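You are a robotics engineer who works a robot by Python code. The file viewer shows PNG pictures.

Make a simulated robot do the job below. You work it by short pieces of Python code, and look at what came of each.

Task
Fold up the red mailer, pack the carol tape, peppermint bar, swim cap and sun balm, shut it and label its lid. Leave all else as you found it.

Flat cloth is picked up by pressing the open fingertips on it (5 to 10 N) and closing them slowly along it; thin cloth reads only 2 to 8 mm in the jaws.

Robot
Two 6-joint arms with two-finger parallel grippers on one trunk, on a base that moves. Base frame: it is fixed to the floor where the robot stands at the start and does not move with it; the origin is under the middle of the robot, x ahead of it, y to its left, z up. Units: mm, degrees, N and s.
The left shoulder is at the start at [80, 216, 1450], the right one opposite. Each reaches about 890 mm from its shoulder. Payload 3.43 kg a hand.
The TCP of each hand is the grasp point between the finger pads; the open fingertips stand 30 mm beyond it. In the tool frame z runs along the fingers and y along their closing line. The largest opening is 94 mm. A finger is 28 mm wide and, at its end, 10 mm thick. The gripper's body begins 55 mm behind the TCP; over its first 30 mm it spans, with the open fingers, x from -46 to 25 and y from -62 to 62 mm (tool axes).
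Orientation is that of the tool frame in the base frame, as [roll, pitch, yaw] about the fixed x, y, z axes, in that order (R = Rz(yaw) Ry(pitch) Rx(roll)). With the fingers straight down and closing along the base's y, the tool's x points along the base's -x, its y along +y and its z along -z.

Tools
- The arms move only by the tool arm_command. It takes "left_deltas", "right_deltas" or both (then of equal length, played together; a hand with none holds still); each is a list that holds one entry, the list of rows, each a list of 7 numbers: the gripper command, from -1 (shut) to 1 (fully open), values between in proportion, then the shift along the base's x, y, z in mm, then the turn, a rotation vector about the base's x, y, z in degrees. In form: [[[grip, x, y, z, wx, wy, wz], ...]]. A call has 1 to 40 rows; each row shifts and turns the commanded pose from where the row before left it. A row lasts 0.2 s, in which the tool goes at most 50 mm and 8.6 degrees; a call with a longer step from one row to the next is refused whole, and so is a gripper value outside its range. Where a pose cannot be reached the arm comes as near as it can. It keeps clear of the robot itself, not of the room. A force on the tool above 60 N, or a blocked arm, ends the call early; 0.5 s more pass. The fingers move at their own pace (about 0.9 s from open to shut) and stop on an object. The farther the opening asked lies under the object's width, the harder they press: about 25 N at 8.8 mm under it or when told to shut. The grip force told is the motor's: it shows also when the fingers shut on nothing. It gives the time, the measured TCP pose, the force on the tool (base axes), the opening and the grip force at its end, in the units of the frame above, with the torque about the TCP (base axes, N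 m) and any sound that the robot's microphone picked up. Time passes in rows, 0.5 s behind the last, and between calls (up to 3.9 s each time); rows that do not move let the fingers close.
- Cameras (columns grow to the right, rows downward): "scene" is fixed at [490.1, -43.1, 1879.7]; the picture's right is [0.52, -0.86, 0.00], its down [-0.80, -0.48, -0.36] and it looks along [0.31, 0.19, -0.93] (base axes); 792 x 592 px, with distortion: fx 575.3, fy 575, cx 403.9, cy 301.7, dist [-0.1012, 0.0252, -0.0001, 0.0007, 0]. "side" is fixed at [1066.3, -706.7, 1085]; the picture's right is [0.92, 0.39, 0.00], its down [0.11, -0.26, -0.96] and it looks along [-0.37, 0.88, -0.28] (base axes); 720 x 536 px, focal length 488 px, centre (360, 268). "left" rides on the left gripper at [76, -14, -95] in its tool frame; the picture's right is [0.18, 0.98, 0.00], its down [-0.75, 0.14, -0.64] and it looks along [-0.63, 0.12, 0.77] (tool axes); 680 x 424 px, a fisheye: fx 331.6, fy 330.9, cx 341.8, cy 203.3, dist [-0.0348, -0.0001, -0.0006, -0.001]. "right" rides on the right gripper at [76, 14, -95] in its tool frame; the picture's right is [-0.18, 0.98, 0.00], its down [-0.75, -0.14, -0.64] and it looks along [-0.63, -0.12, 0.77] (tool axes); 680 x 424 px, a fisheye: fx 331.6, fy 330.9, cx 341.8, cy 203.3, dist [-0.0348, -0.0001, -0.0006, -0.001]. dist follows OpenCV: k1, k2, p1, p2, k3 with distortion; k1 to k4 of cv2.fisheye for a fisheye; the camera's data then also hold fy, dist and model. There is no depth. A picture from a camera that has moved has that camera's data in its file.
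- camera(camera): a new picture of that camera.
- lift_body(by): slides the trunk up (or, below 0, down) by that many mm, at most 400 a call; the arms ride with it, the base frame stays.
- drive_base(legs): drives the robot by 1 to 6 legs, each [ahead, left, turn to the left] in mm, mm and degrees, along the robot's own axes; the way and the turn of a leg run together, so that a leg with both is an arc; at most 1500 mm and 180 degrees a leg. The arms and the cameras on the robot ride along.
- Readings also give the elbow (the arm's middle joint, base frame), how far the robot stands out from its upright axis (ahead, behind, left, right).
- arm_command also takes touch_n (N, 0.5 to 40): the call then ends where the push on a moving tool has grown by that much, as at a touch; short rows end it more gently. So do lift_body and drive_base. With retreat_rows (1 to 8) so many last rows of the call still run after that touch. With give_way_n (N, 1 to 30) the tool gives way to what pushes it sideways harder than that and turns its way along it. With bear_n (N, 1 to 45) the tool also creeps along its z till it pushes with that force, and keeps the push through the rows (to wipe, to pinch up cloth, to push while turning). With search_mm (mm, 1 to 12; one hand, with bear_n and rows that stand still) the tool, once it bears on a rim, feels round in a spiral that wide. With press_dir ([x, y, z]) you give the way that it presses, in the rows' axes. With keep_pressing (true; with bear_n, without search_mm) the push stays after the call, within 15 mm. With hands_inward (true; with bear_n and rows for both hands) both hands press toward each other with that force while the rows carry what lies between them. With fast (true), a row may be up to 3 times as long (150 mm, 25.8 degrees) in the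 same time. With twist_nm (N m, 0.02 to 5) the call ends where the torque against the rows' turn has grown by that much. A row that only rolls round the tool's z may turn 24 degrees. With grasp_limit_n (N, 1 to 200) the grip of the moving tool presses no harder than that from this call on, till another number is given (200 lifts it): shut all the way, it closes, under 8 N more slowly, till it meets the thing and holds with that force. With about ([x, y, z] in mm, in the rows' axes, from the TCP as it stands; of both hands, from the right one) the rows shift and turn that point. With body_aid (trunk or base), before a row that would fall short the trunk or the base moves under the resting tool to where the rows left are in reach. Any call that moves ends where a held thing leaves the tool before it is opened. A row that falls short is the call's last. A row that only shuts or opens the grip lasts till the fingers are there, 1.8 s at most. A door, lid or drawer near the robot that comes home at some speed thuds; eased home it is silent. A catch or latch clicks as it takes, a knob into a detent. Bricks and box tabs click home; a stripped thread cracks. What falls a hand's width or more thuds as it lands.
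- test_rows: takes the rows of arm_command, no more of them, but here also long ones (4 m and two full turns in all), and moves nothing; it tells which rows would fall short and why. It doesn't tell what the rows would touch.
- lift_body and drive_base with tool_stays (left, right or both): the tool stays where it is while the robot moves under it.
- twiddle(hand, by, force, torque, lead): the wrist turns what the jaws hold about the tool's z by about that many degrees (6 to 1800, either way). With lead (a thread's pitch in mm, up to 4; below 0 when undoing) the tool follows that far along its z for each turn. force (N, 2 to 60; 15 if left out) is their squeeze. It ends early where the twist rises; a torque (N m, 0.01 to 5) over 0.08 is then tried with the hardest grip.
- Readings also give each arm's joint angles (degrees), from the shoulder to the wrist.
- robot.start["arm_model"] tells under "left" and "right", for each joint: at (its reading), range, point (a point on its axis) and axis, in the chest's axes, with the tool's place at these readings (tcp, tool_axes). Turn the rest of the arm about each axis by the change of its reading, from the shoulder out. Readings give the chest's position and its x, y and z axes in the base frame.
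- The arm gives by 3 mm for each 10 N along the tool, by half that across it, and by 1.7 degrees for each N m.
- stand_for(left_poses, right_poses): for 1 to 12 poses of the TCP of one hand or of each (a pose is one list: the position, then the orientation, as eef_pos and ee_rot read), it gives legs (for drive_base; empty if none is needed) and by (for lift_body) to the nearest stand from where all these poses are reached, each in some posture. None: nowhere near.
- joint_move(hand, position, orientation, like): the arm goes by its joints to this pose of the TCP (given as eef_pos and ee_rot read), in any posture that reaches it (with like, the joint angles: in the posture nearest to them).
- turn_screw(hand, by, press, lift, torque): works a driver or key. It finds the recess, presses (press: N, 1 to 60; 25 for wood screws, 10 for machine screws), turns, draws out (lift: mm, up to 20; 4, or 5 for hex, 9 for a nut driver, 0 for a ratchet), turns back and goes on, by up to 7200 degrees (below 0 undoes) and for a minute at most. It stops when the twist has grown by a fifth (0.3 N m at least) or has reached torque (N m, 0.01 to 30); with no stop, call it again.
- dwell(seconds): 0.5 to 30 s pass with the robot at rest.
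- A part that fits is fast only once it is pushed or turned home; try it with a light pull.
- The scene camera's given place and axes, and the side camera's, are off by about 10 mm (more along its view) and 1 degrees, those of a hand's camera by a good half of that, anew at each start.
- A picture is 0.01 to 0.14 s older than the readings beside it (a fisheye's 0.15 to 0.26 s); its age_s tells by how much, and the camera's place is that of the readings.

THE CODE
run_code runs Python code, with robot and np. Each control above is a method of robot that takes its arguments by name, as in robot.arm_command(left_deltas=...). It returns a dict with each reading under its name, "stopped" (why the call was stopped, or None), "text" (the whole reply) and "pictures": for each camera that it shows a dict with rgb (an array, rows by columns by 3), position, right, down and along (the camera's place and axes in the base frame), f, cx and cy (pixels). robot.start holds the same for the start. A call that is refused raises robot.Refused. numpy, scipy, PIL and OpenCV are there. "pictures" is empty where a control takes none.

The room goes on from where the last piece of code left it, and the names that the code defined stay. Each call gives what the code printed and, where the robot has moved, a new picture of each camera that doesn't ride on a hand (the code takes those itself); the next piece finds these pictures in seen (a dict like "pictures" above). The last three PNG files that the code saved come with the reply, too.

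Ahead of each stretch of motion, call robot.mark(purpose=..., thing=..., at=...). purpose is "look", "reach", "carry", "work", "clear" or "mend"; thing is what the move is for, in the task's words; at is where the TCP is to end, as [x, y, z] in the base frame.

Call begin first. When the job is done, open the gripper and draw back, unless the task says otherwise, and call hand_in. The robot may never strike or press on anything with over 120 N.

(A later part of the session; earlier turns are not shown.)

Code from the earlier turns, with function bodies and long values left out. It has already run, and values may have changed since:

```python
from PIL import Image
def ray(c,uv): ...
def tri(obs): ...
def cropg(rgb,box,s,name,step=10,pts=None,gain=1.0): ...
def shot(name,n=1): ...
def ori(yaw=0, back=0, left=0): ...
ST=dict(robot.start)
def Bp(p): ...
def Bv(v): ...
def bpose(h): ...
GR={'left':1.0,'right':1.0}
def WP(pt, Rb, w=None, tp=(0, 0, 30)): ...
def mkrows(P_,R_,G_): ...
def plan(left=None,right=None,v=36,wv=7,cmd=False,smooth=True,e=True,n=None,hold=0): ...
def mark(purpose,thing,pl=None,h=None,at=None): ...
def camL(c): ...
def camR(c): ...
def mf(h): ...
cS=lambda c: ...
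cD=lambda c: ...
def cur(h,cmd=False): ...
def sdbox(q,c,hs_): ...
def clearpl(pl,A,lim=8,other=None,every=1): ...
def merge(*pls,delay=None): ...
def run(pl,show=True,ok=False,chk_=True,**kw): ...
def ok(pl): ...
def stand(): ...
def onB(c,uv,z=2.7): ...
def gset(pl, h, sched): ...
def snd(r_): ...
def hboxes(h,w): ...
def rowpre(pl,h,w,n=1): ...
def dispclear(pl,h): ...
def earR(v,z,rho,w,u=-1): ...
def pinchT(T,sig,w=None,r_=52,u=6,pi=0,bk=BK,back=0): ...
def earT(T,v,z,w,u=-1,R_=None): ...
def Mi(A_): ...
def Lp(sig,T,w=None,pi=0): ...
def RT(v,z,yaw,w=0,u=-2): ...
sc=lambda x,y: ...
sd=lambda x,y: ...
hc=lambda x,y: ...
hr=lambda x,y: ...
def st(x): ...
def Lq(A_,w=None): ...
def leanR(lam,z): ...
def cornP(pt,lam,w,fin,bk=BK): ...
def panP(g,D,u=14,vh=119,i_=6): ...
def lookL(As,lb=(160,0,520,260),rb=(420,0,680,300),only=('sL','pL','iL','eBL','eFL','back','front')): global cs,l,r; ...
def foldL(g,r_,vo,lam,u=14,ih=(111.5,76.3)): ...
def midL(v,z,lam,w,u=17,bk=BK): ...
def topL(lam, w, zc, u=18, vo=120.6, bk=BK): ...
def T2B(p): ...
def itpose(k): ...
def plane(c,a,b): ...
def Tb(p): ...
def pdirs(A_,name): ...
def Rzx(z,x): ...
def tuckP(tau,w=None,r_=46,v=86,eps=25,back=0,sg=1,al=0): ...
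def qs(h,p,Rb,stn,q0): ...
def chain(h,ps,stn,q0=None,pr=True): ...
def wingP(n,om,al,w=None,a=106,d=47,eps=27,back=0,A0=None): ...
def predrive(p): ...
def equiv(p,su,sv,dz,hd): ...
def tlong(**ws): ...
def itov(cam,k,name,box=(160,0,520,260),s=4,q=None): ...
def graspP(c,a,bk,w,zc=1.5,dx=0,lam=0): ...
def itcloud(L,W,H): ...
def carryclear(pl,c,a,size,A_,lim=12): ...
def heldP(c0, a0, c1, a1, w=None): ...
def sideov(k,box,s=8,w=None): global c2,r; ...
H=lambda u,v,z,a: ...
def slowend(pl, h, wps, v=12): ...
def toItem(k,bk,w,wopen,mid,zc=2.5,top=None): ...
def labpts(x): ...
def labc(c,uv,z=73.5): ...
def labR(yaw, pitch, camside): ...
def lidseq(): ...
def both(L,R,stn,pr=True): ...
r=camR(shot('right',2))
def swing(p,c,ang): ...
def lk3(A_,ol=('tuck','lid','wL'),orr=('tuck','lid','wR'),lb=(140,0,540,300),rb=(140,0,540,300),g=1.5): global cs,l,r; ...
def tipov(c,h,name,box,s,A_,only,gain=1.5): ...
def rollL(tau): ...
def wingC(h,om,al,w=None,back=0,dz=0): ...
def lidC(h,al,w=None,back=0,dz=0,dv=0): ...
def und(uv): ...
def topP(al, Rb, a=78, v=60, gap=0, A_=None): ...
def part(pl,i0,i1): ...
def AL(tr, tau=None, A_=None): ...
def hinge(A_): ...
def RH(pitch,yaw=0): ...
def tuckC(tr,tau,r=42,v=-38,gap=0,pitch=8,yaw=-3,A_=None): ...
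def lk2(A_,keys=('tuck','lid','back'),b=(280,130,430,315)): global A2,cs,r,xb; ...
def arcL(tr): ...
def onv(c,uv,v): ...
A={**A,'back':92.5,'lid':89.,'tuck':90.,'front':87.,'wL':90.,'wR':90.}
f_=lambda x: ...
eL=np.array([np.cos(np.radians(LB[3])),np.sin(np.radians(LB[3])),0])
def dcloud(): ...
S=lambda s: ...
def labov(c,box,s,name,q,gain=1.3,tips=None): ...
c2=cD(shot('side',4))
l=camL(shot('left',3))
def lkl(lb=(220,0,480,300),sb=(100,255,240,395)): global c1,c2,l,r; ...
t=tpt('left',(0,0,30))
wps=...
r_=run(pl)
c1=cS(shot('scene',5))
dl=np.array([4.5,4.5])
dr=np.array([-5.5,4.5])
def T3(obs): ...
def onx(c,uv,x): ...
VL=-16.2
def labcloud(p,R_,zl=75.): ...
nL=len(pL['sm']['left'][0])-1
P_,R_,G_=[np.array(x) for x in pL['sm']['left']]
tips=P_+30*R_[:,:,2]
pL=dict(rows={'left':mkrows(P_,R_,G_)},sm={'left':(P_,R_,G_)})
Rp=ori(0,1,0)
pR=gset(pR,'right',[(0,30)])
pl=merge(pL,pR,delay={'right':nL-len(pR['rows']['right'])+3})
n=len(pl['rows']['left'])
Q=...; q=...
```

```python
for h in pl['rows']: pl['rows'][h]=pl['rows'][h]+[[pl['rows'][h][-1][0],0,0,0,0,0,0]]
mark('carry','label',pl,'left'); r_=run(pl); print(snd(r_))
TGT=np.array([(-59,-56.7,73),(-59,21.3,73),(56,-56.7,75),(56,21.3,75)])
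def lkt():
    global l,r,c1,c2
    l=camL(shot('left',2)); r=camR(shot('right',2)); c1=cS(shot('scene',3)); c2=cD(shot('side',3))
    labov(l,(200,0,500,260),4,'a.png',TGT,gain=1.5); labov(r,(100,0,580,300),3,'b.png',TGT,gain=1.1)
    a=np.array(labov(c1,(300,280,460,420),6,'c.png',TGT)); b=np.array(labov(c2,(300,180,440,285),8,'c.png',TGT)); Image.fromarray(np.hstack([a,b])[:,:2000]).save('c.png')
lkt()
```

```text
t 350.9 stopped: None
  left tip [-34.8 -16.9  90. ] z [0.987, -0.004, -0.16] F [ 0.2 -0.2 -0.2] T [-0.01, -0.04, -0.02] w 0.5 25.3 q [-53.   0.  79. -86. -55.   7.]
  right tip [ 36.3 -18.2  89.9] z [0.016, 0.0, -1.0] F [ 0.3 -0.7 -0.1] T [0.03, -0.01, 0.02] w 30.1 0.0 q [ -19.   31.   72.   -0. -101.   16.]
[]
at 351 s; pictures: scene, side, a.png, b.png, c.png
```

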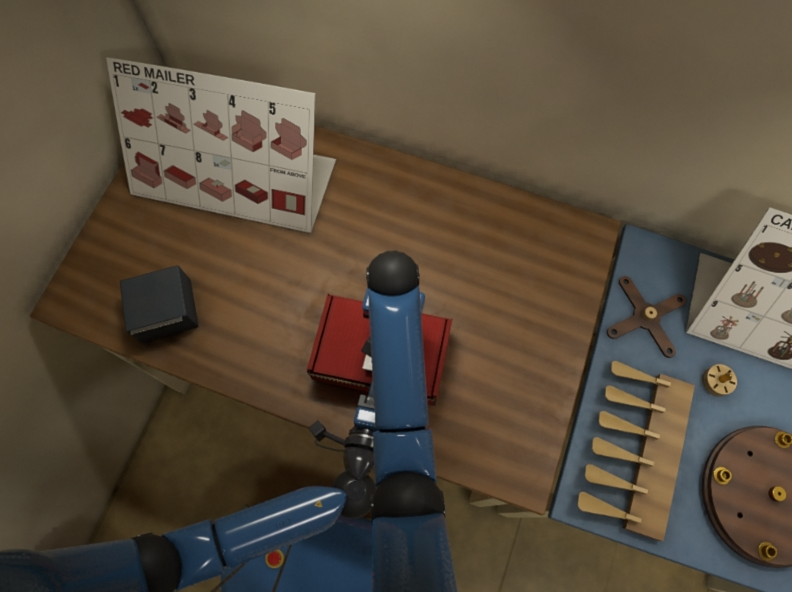

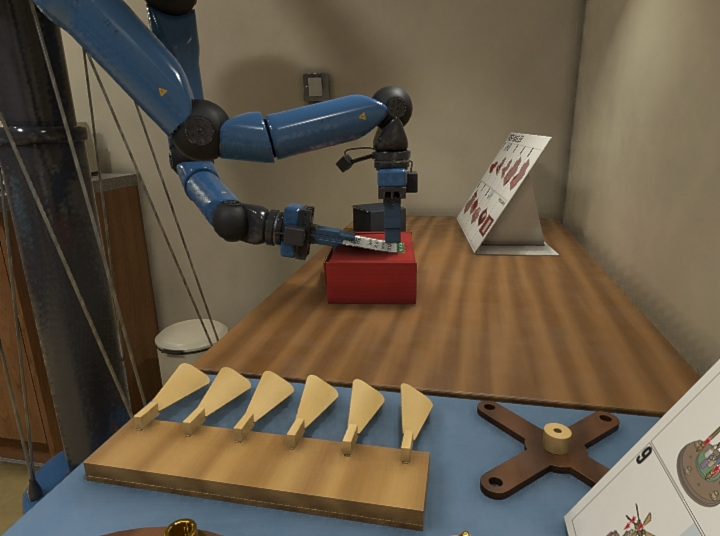

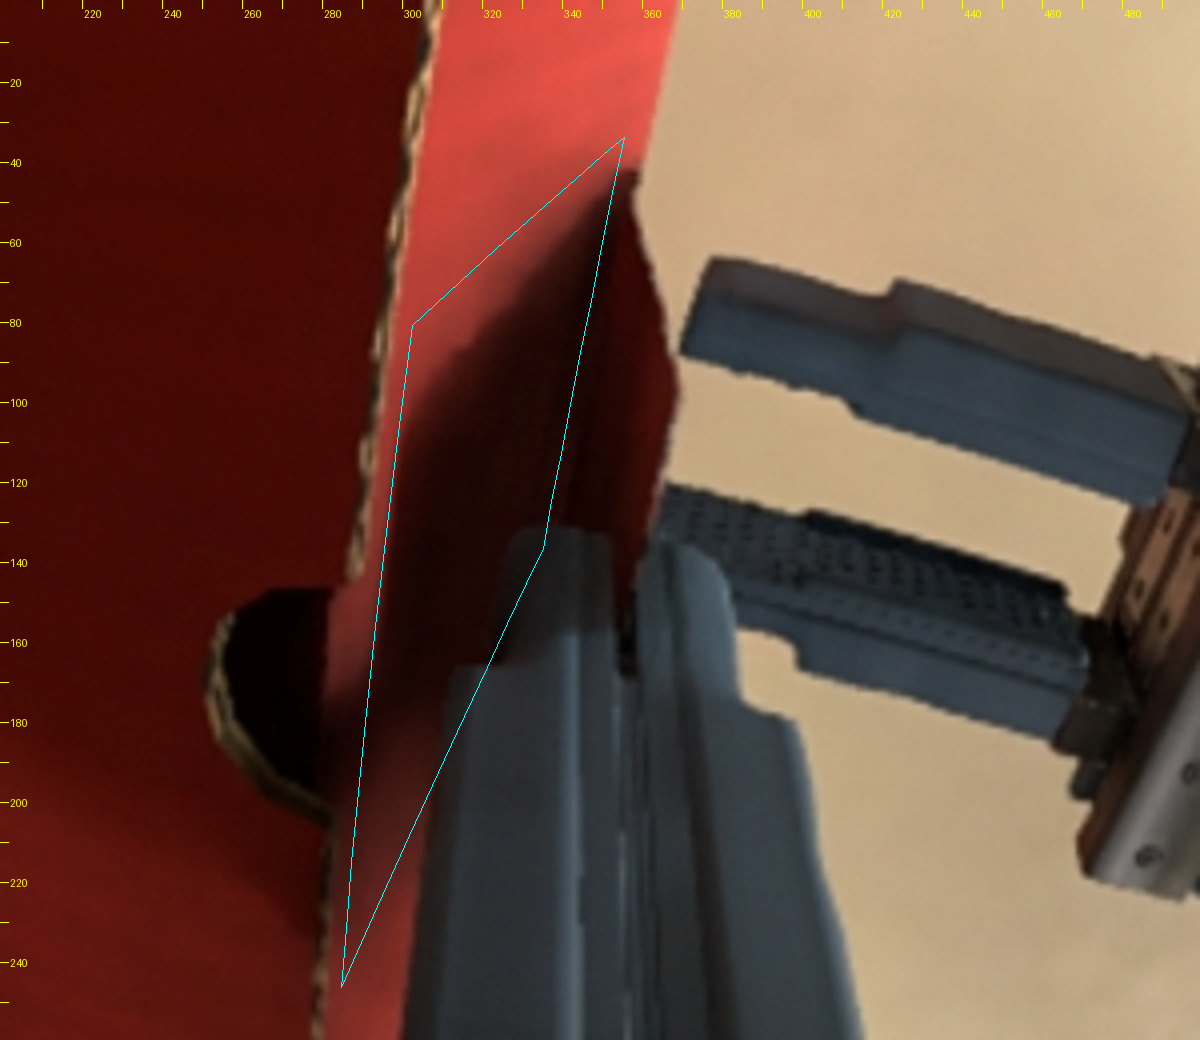

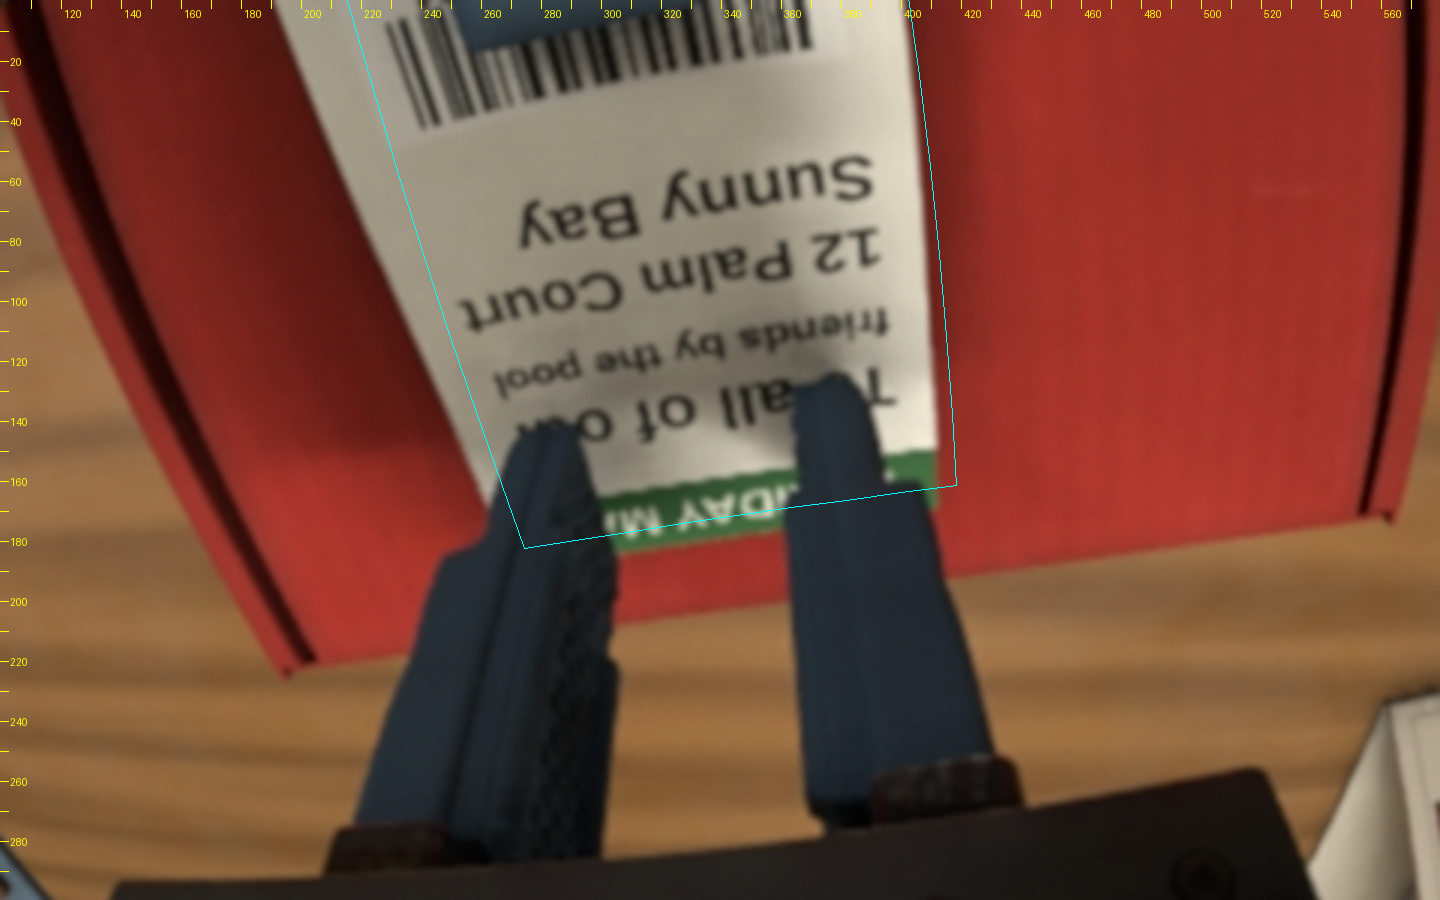

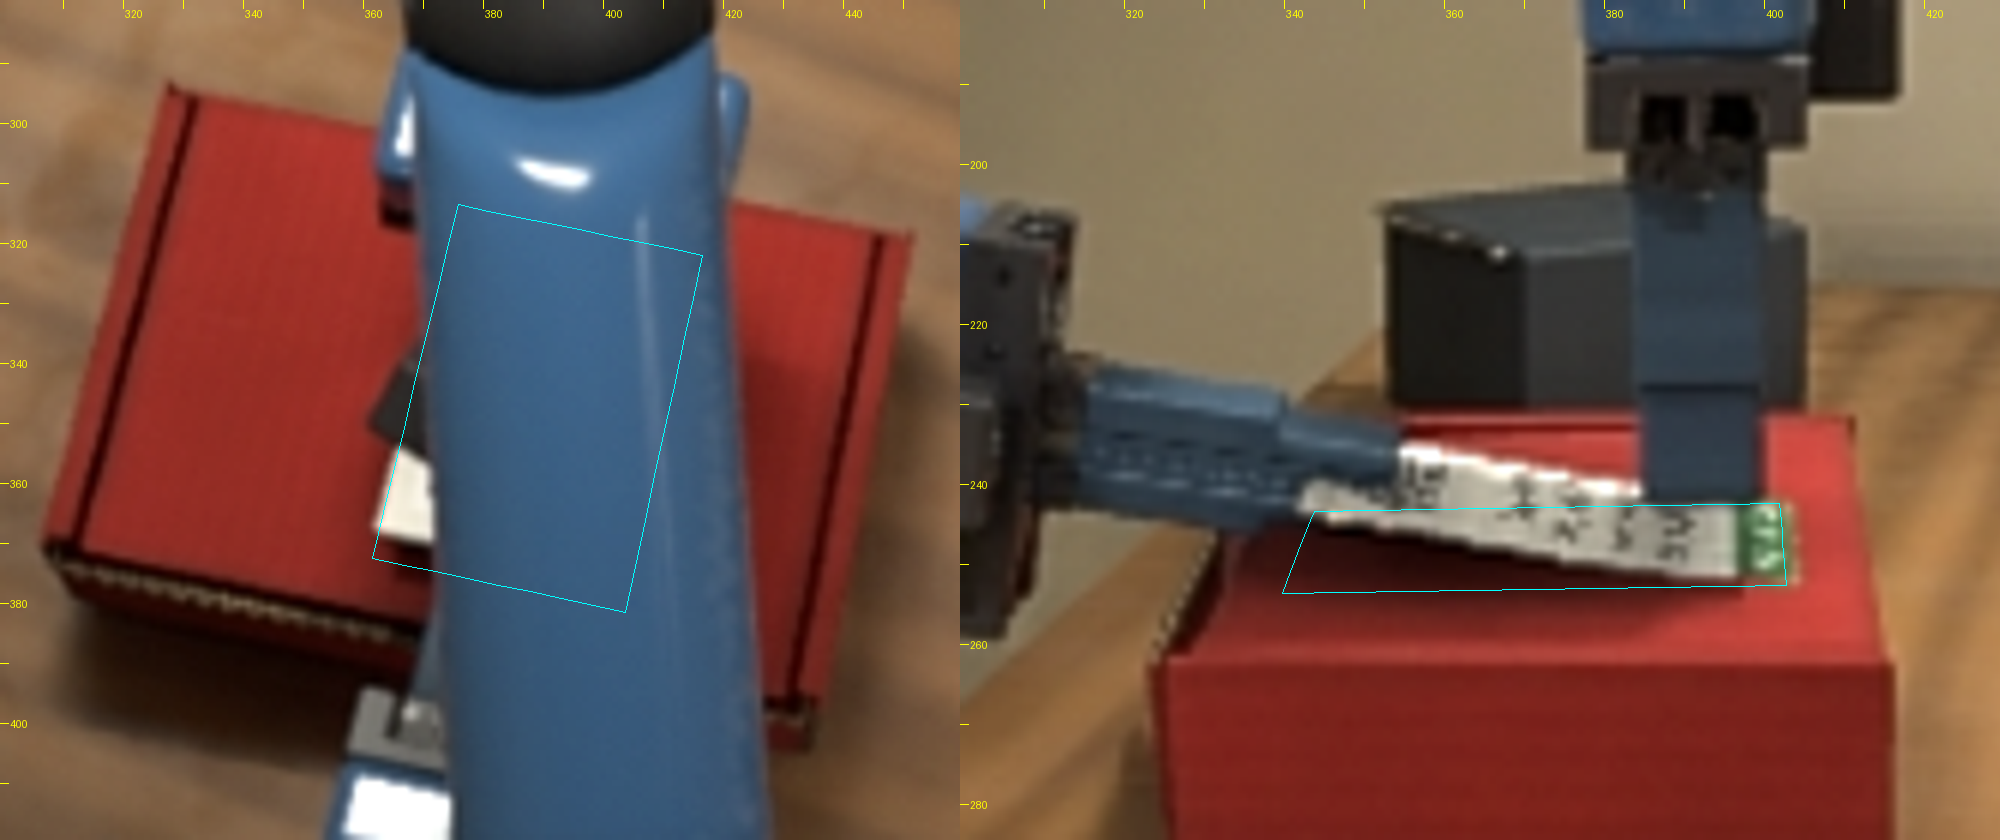

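```python
pl=plan(right=[WP((39,-18,79),Rp,30)],v=7,e=False,cmd=True); pl=slowend(pl,'right',WP((39,-18,72),Rp,30),v=2.5); pl['rows']['right']+=[[GR['right'],0,0,0,0,0,0]]
mark('work','label',pl,'right'); r_=run(pl); print(snd(r_),mf('right'),Bv(ST['left_ft_force']),Bv(ST['right_wrist_torque'])); lkt()
```

```text
t 352.6 stopped: None
  left tip [-34.7 -16.9  90.1] z [0.987, -0.004, -0.16] F [ 1.3 -0.6 -0.5] T [0.07, 0.03, 0.03] w 0.5 24.7 q [-53.   0.  79. -86. -55.   7.]
  right tip [ 39.3 -17.7  75.5] z [0.019, 0.0, -1.0] F [-1.9 -0.4  7. ] T [-0.04, -0.02, -0.06] w 30.1 0.6 q [-19.  31.  69.  -0. -98.  16.]
[] [-2.3 -0.6  7.6] [ 1.3 -0.6 -0.5] [-0.  -0.  -0.1]
at 353 s; pictures: scene, side, a.png, b.png, c.png
```

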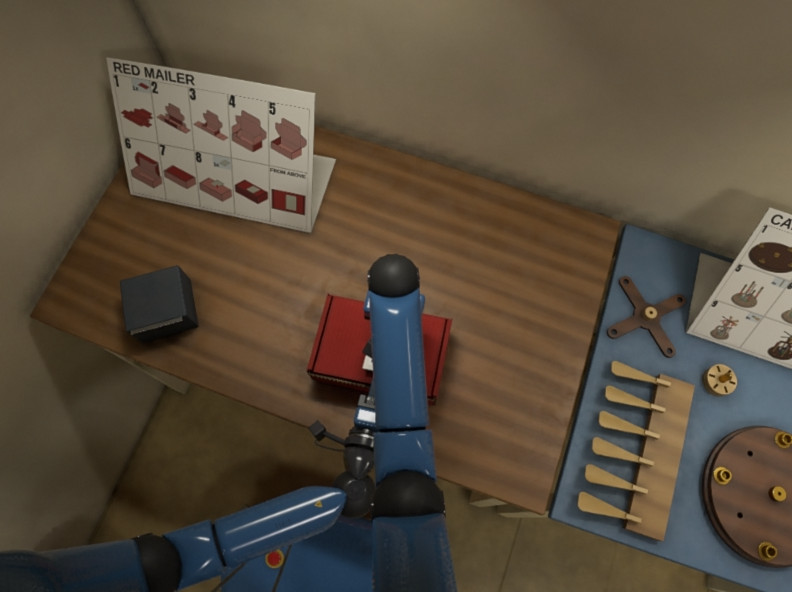

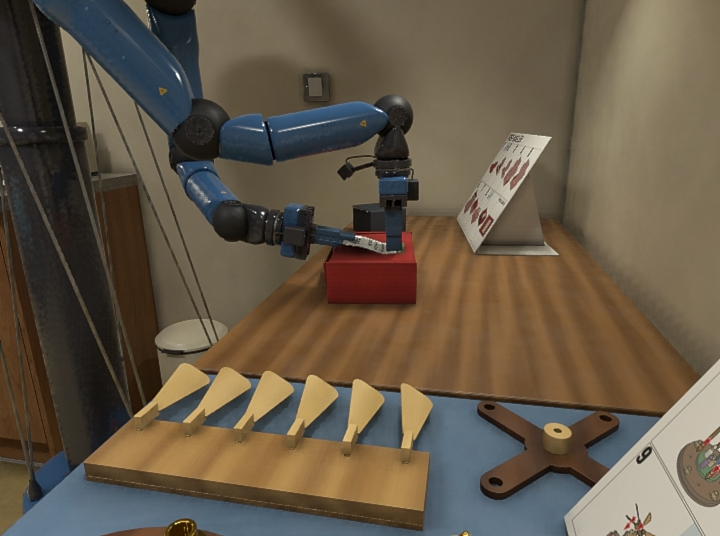

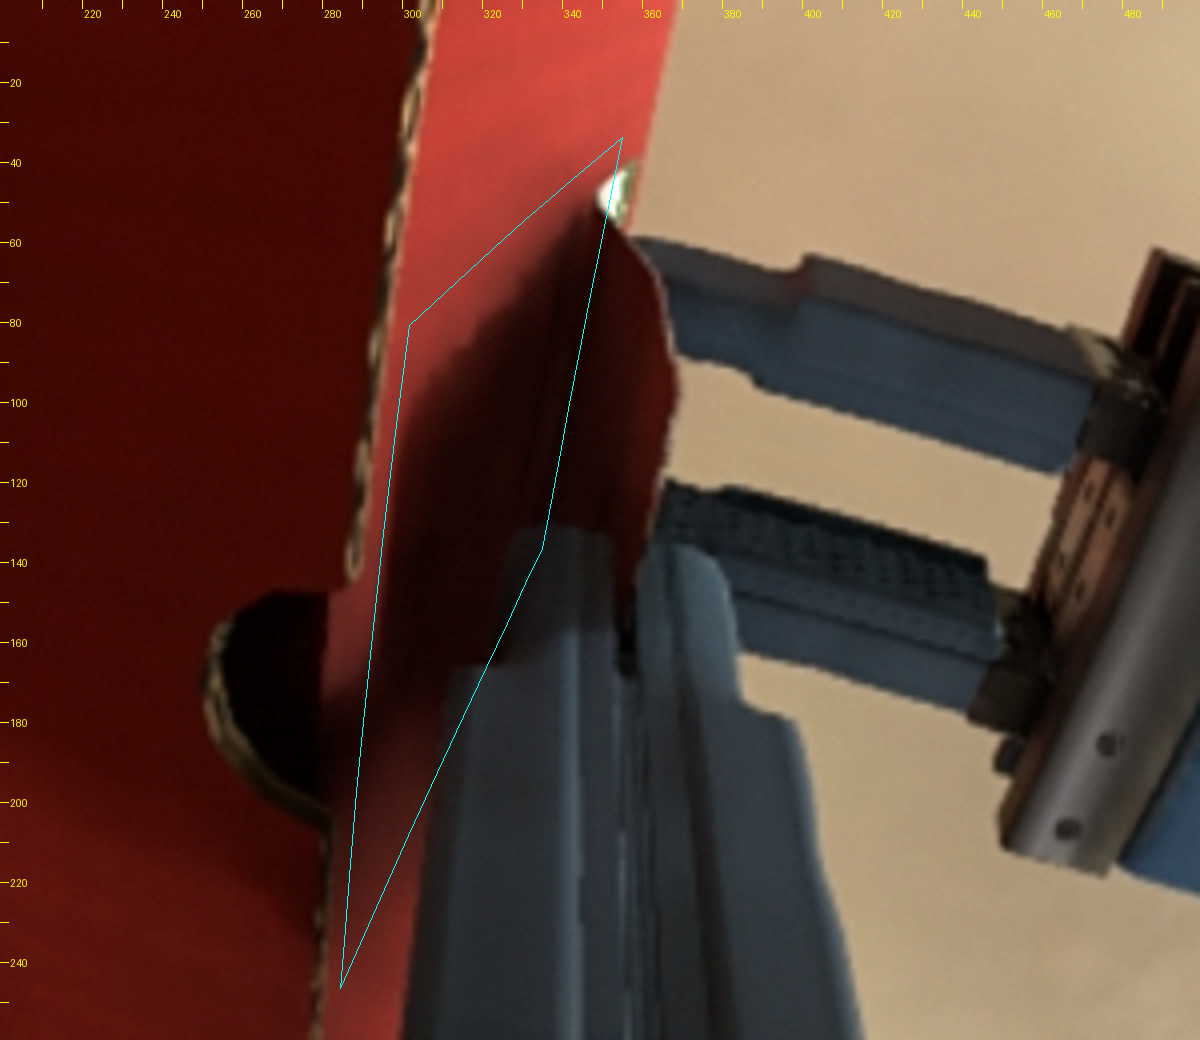

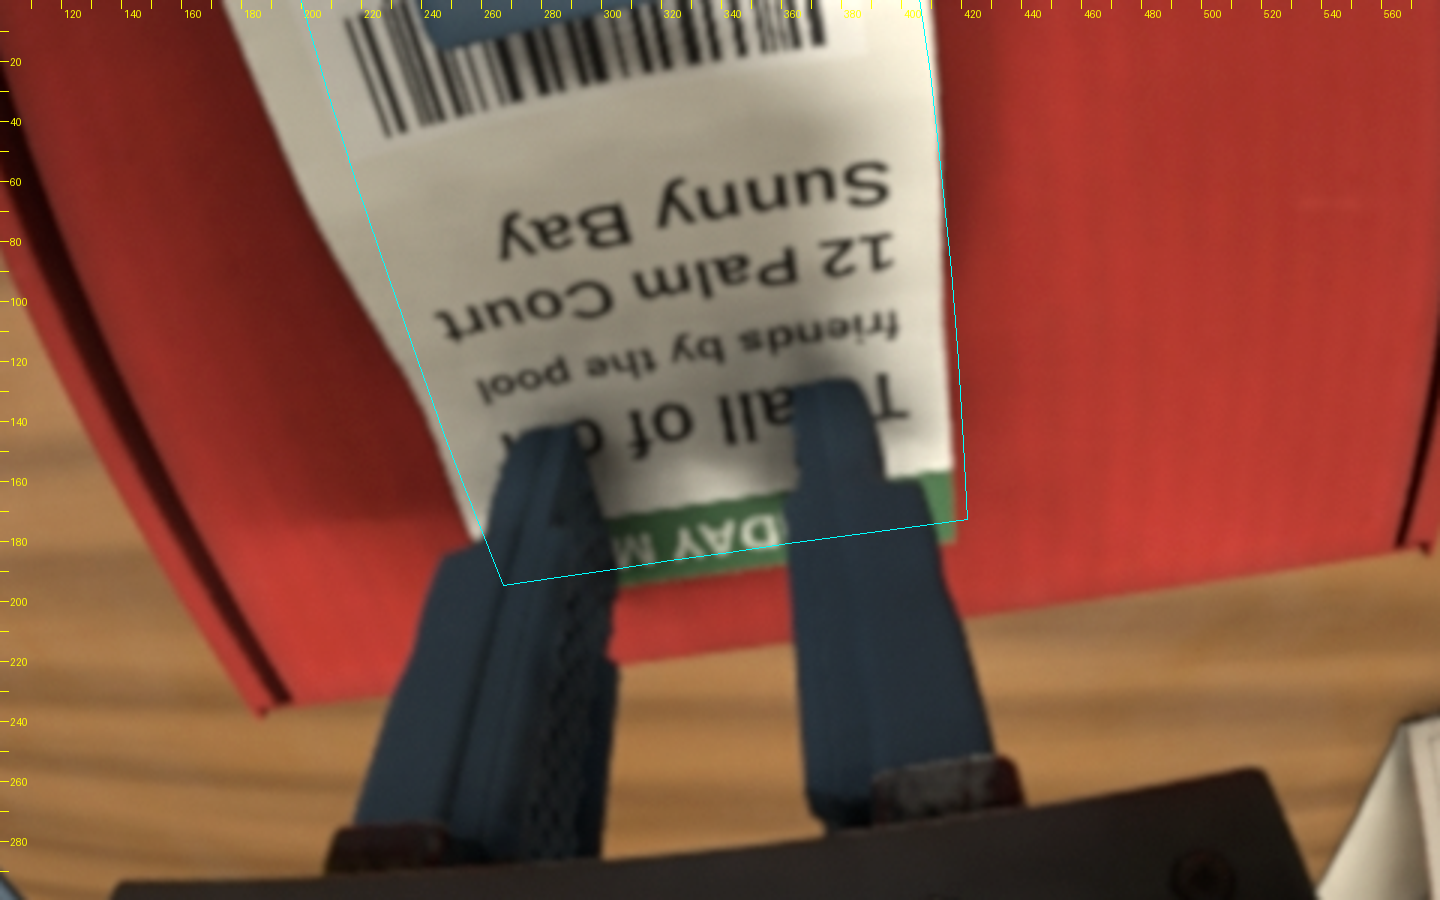

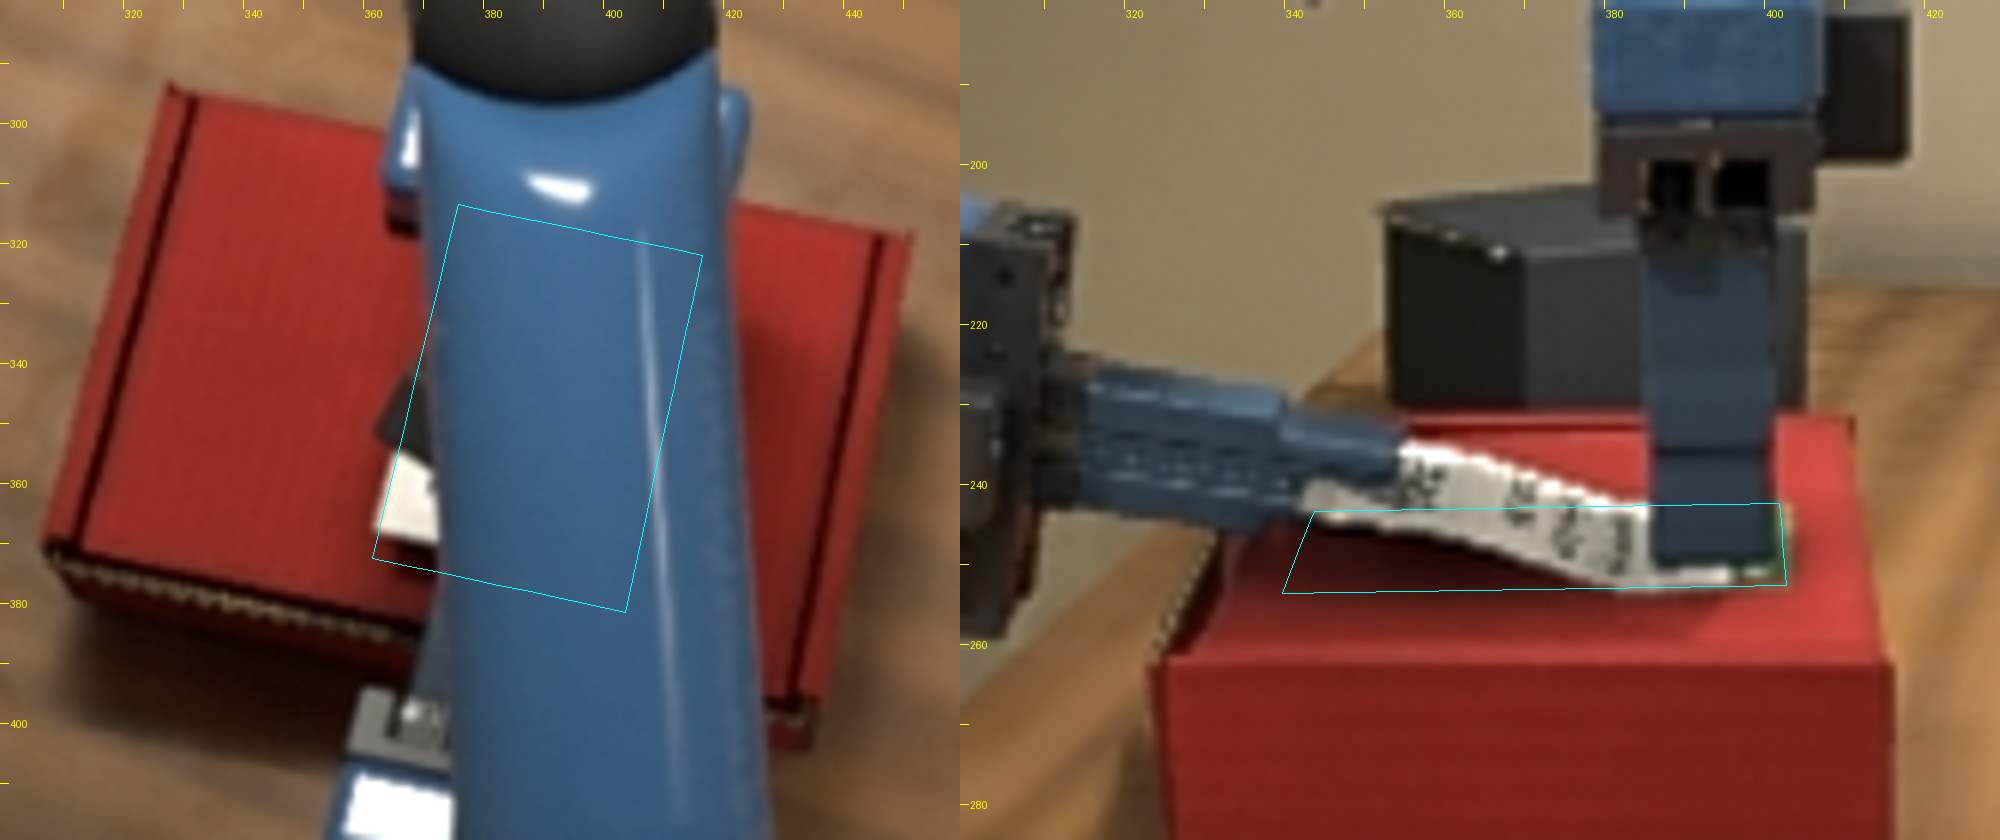

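```python
pl=plan(right=[WP((37,-18,85),Rp,30),WP((18,-18,98),Rp,30),WP((3,-18,98),Rp,30)],v=12,cmd=True,hold=2); clearpl(pl,None,20)
mark('reach','label',pl,'right'); r_=run(pl); print(snd(r_),Bv(ST['left_ft_force'])); lkt()
```

```text
t 354.3 stopped: None
  left tip [-34.7 -16.9  90. ] z [0.987, -0.004, -0.16] F [ 0.2  0.5 -0.2] T [0.04, -0.01, 0.01] w 0.5 24.8 q [-53.   0.  79. -86. -55.   7.]
  right tip [  3.4 -16.7  97.9] z [0.017, -0.002, -1.0] F [-0.2 -0.7 -0.1] T [0.01, -0.0, -0.01] w 30.2 0.0 q [ -20.   25.   82.   -0. -106.   17.]
[] [ 0.2  0.5 -0.2]
at 354 s; pictures: scene, side, a.png, b.png, c.png
```

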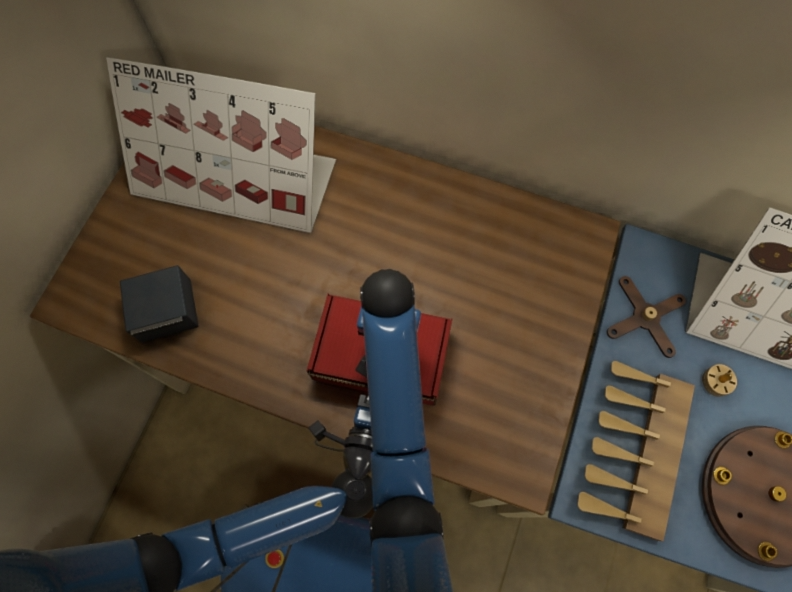

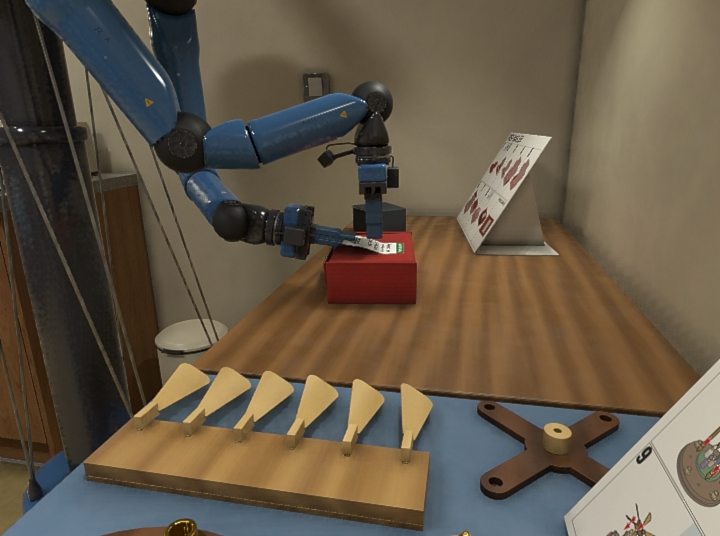

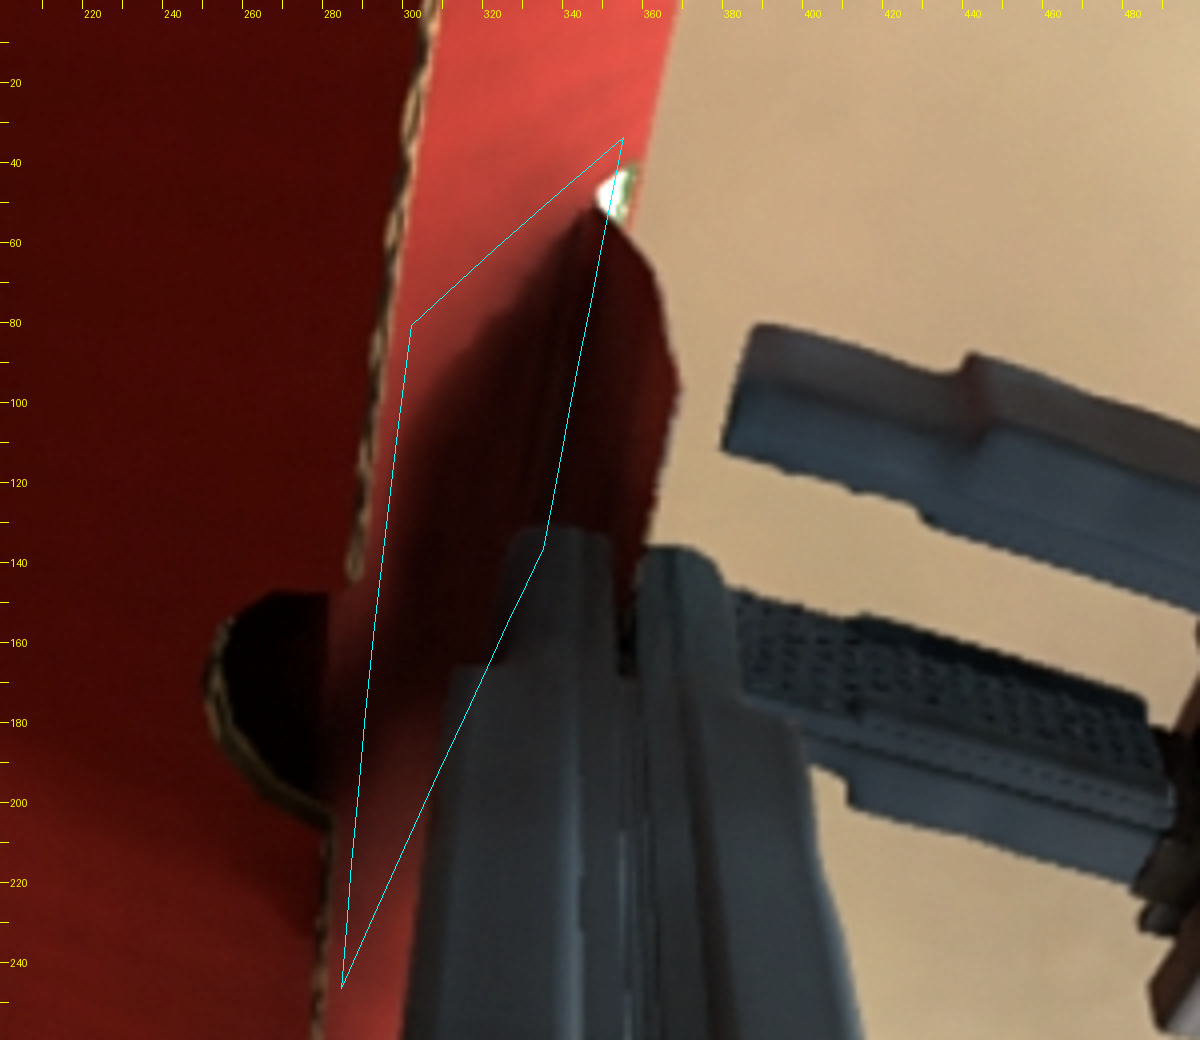

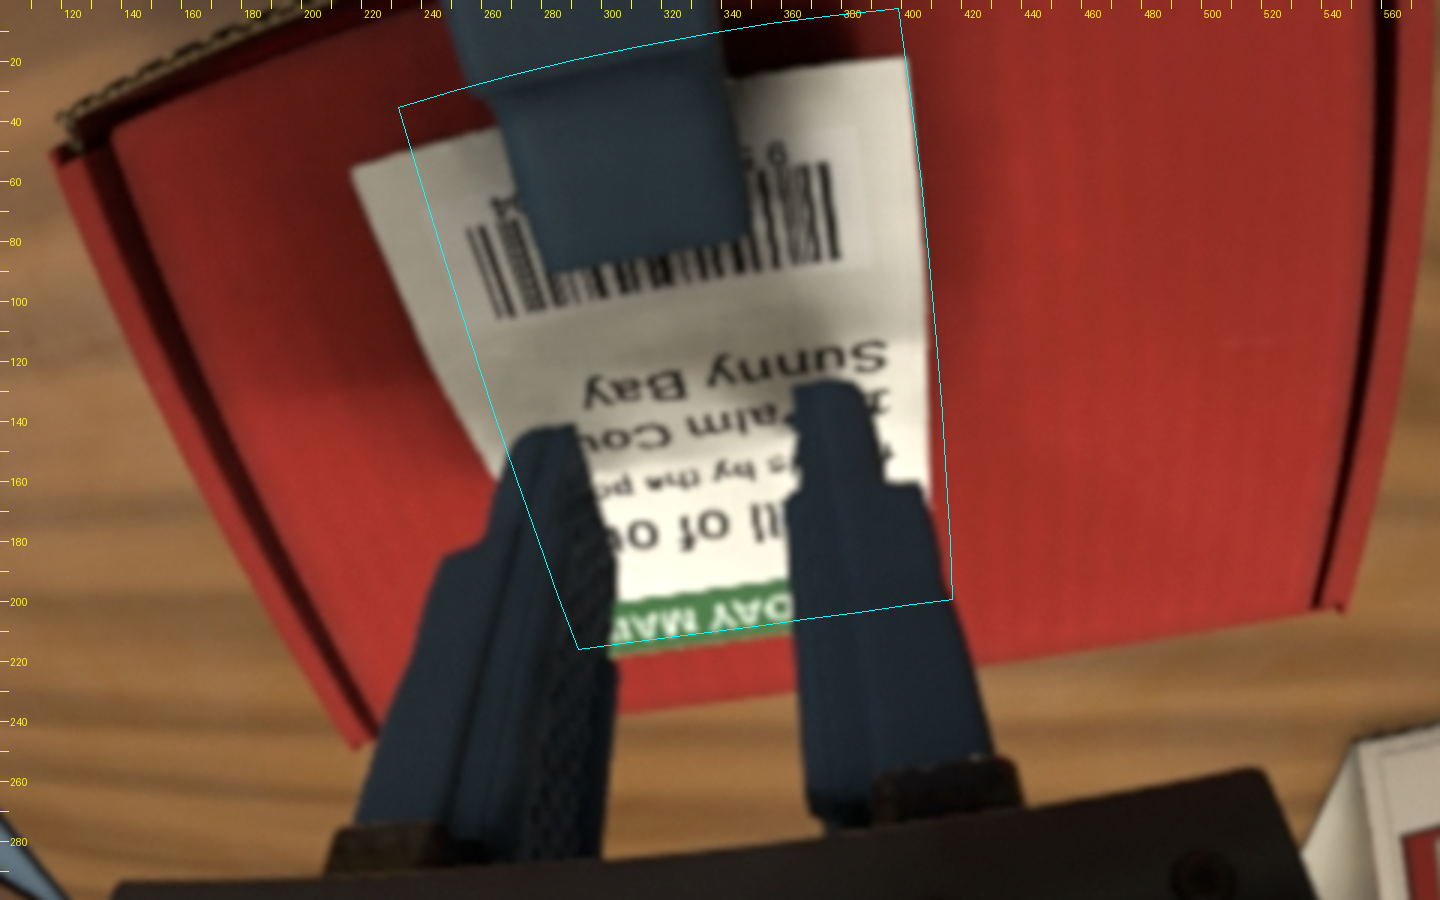

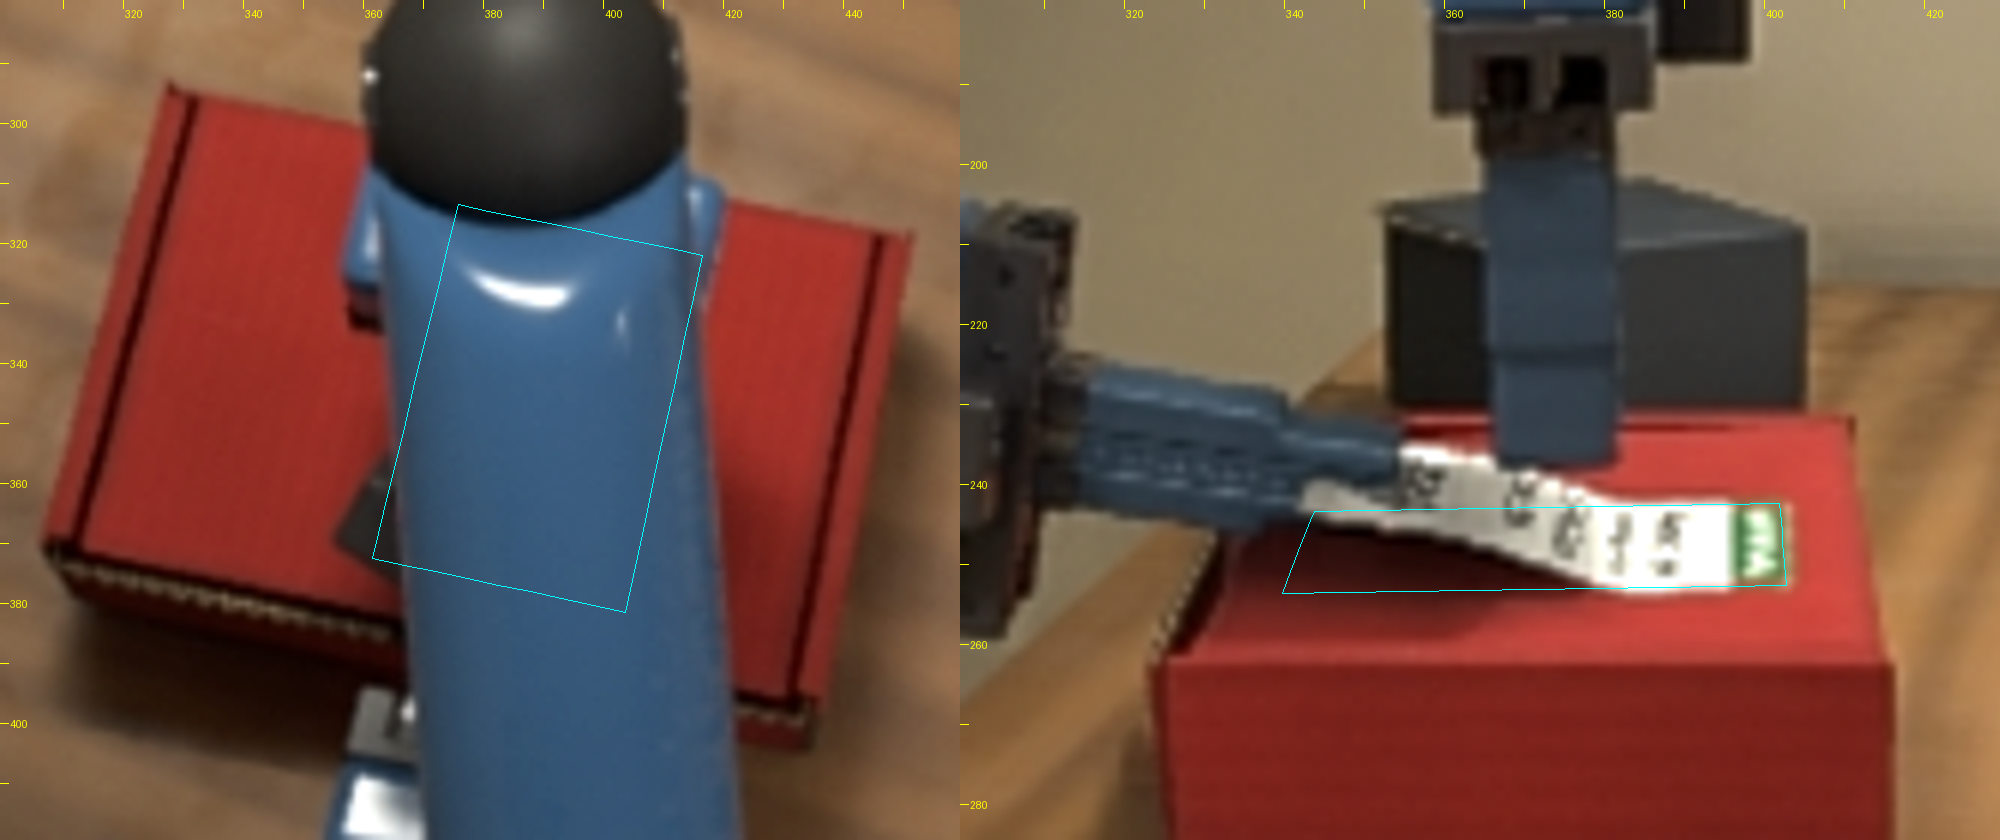

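```python
pc,Rc_=cur('left',True); t=pc+30*Rc_[:,2]
pL=plan(left=[WP(t-Rc_[:,2]*28+(0,0,1),Rc_,7),WP((-82,10,112),labR(2,12,1),7),WP((-110,110,145),labR(5,18,1),70),WP((-125,190,160),labR(8,22,1),70)],v=26,cmd=True)
pL=rowpre(gset(pL,'left',[(0,7),(6,80)]),'left',7,1)
pR=plan(right=[WP((1,-18,79),Rp,30)],v=7,e=False,cmd=True); pR=slowend(pR,'right',WP((1,-18,70.7),Rp,30),v=2.8)
nL=len(pL['rows']['left']); pl=merge(pL,pR,delay={'right':max(5,nL-len(pR['rows']['right']))}); print(nL,len(pl['rows']['left']),ok(pl))
for h in pl['rows']: pl['rows'][h]=pl['rows'][h]+[[pl['rows'][h][-1][0],0,0,0,0,0,0]]
clearpl(pl,A,16); print(np.round([p+30*R[:,2] for p,R in zip(*pl['sm']['left'][:2])]).tolist(),dispclear(pl,'left').min())
```

```text
13 13 True
left 0 [-36. -16.  90.] [(3, 'fing-', 'lid'), (4, 'fing-', 'front'), (6, 'fing-', 'tuck')]
left 1 [-36. -16.  90.] [(2, 'fing-', 'lid'), (3, 'fing-', 'front'), (5, 'fing-', 'tuck')]
left 2 [-49. -16.  92.] [(2, 'fing-', 'front'), (4, 'tip-', 'lid'), (5, 'fing-', 'tuck')]
left 3 [-69. -14.  98.] [(10, 'tip-', 'front'), (10, 'tip-', 'lid'), (12, 'tip-', 'tuck')]
right 6 [  2. -18.  92.] [(15, 'tip+', 'lid')]
right 7 [  2. -18.  85.] [(9, 'tip+', 'lid')]
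right 8 [  1. -18.  79.] [(3, 'tip+', 'lid')]
right 9 [  1. -18.  75.] [(-1, 'tip+', 'lid')]
right 10 [  1. -18.  72.] [(-4, 'tip+', 'lid')]
right 11 [  1. -18.  71.] [(-6, 'tip+', 'lid')]
right 12 [  1. -18.  71.] [(-6, 'tip+', 'lid')]
right 13 [  1. -18.  71.] [(-6, 'tip+', 'lid')]
[[-36.0, -16.0, 90.0], [-36.0, -16.0, 90.0], [-49.0, -16.0, 92.0], [-69.0, -14.0, 98.0], [-80.0, 6.0, 110.0], [-89.0, 27.0, 119.0], [-96.0, 49.0, 128.0], [-101.0, 72.0, 135.0], [-107.0, 95.0, 141.0], [-112.0, 118.0, 147.0], [-117.0, 142.0, 152.0], [-121.0, 166.0, 156.0], [-124.0, 183.0, 159.0], [-125.0, 190.0, 160.0]] 212.0
at 354 s; pictures: scene, side
```

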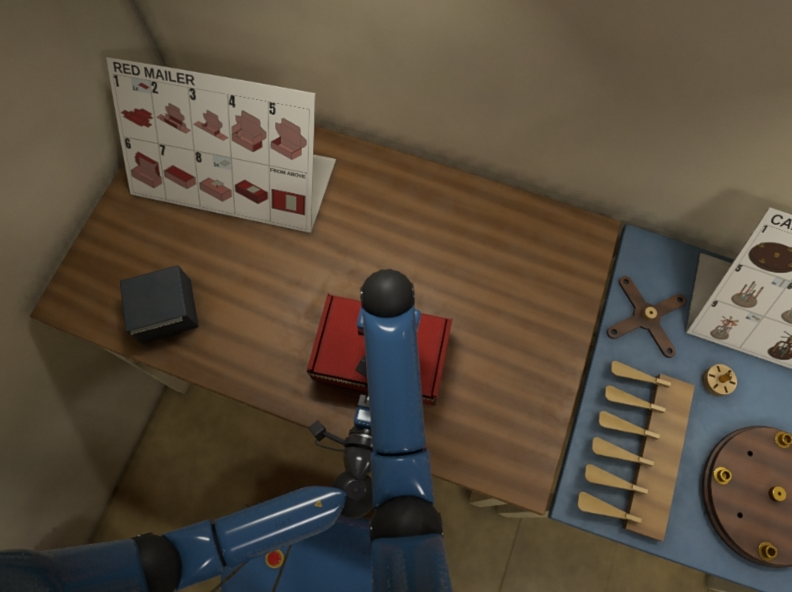

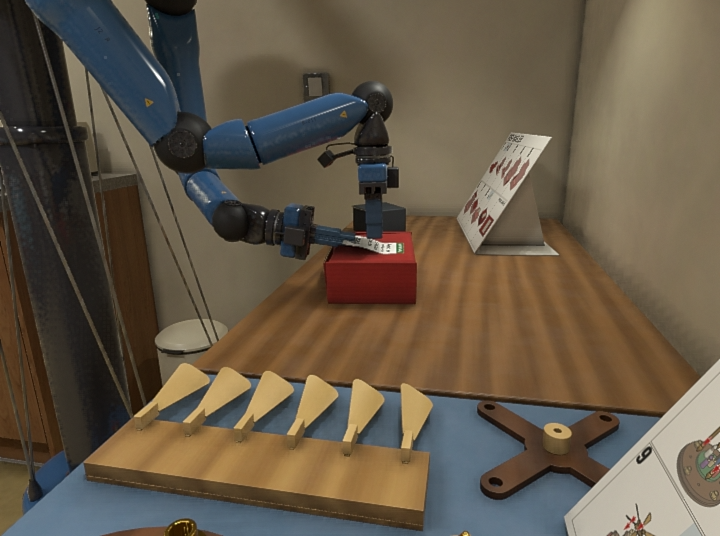

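```python
mark('work','label',pl,'right'); r_=run(pl); print(snd(r_),mf('right')); lkt()
```

```text
t 358.5 stopped: None
  left tip [-121.8  188.8  160.9] z [0.918, 0.127, -0.375] F [-0.3  0.   0.3] T [-0.07, -0.01, -0.01] w 80.0 0.0 q [-39. -31. 126. -59. -56. -22.]
  right tip [  1.  -17.7  74.2] z [0.021, 0.002, -1.0] F [-1.  -1.7  6.1] T [0.05, 0.05, 0.01] w 30.2 0.1 q [ -20.   24.   79.   -0. -102.   17.]
[] [-0.2  0.2 -0.1]
at 358 s; pictures: scene, side, a.png, b.png, c.png
```

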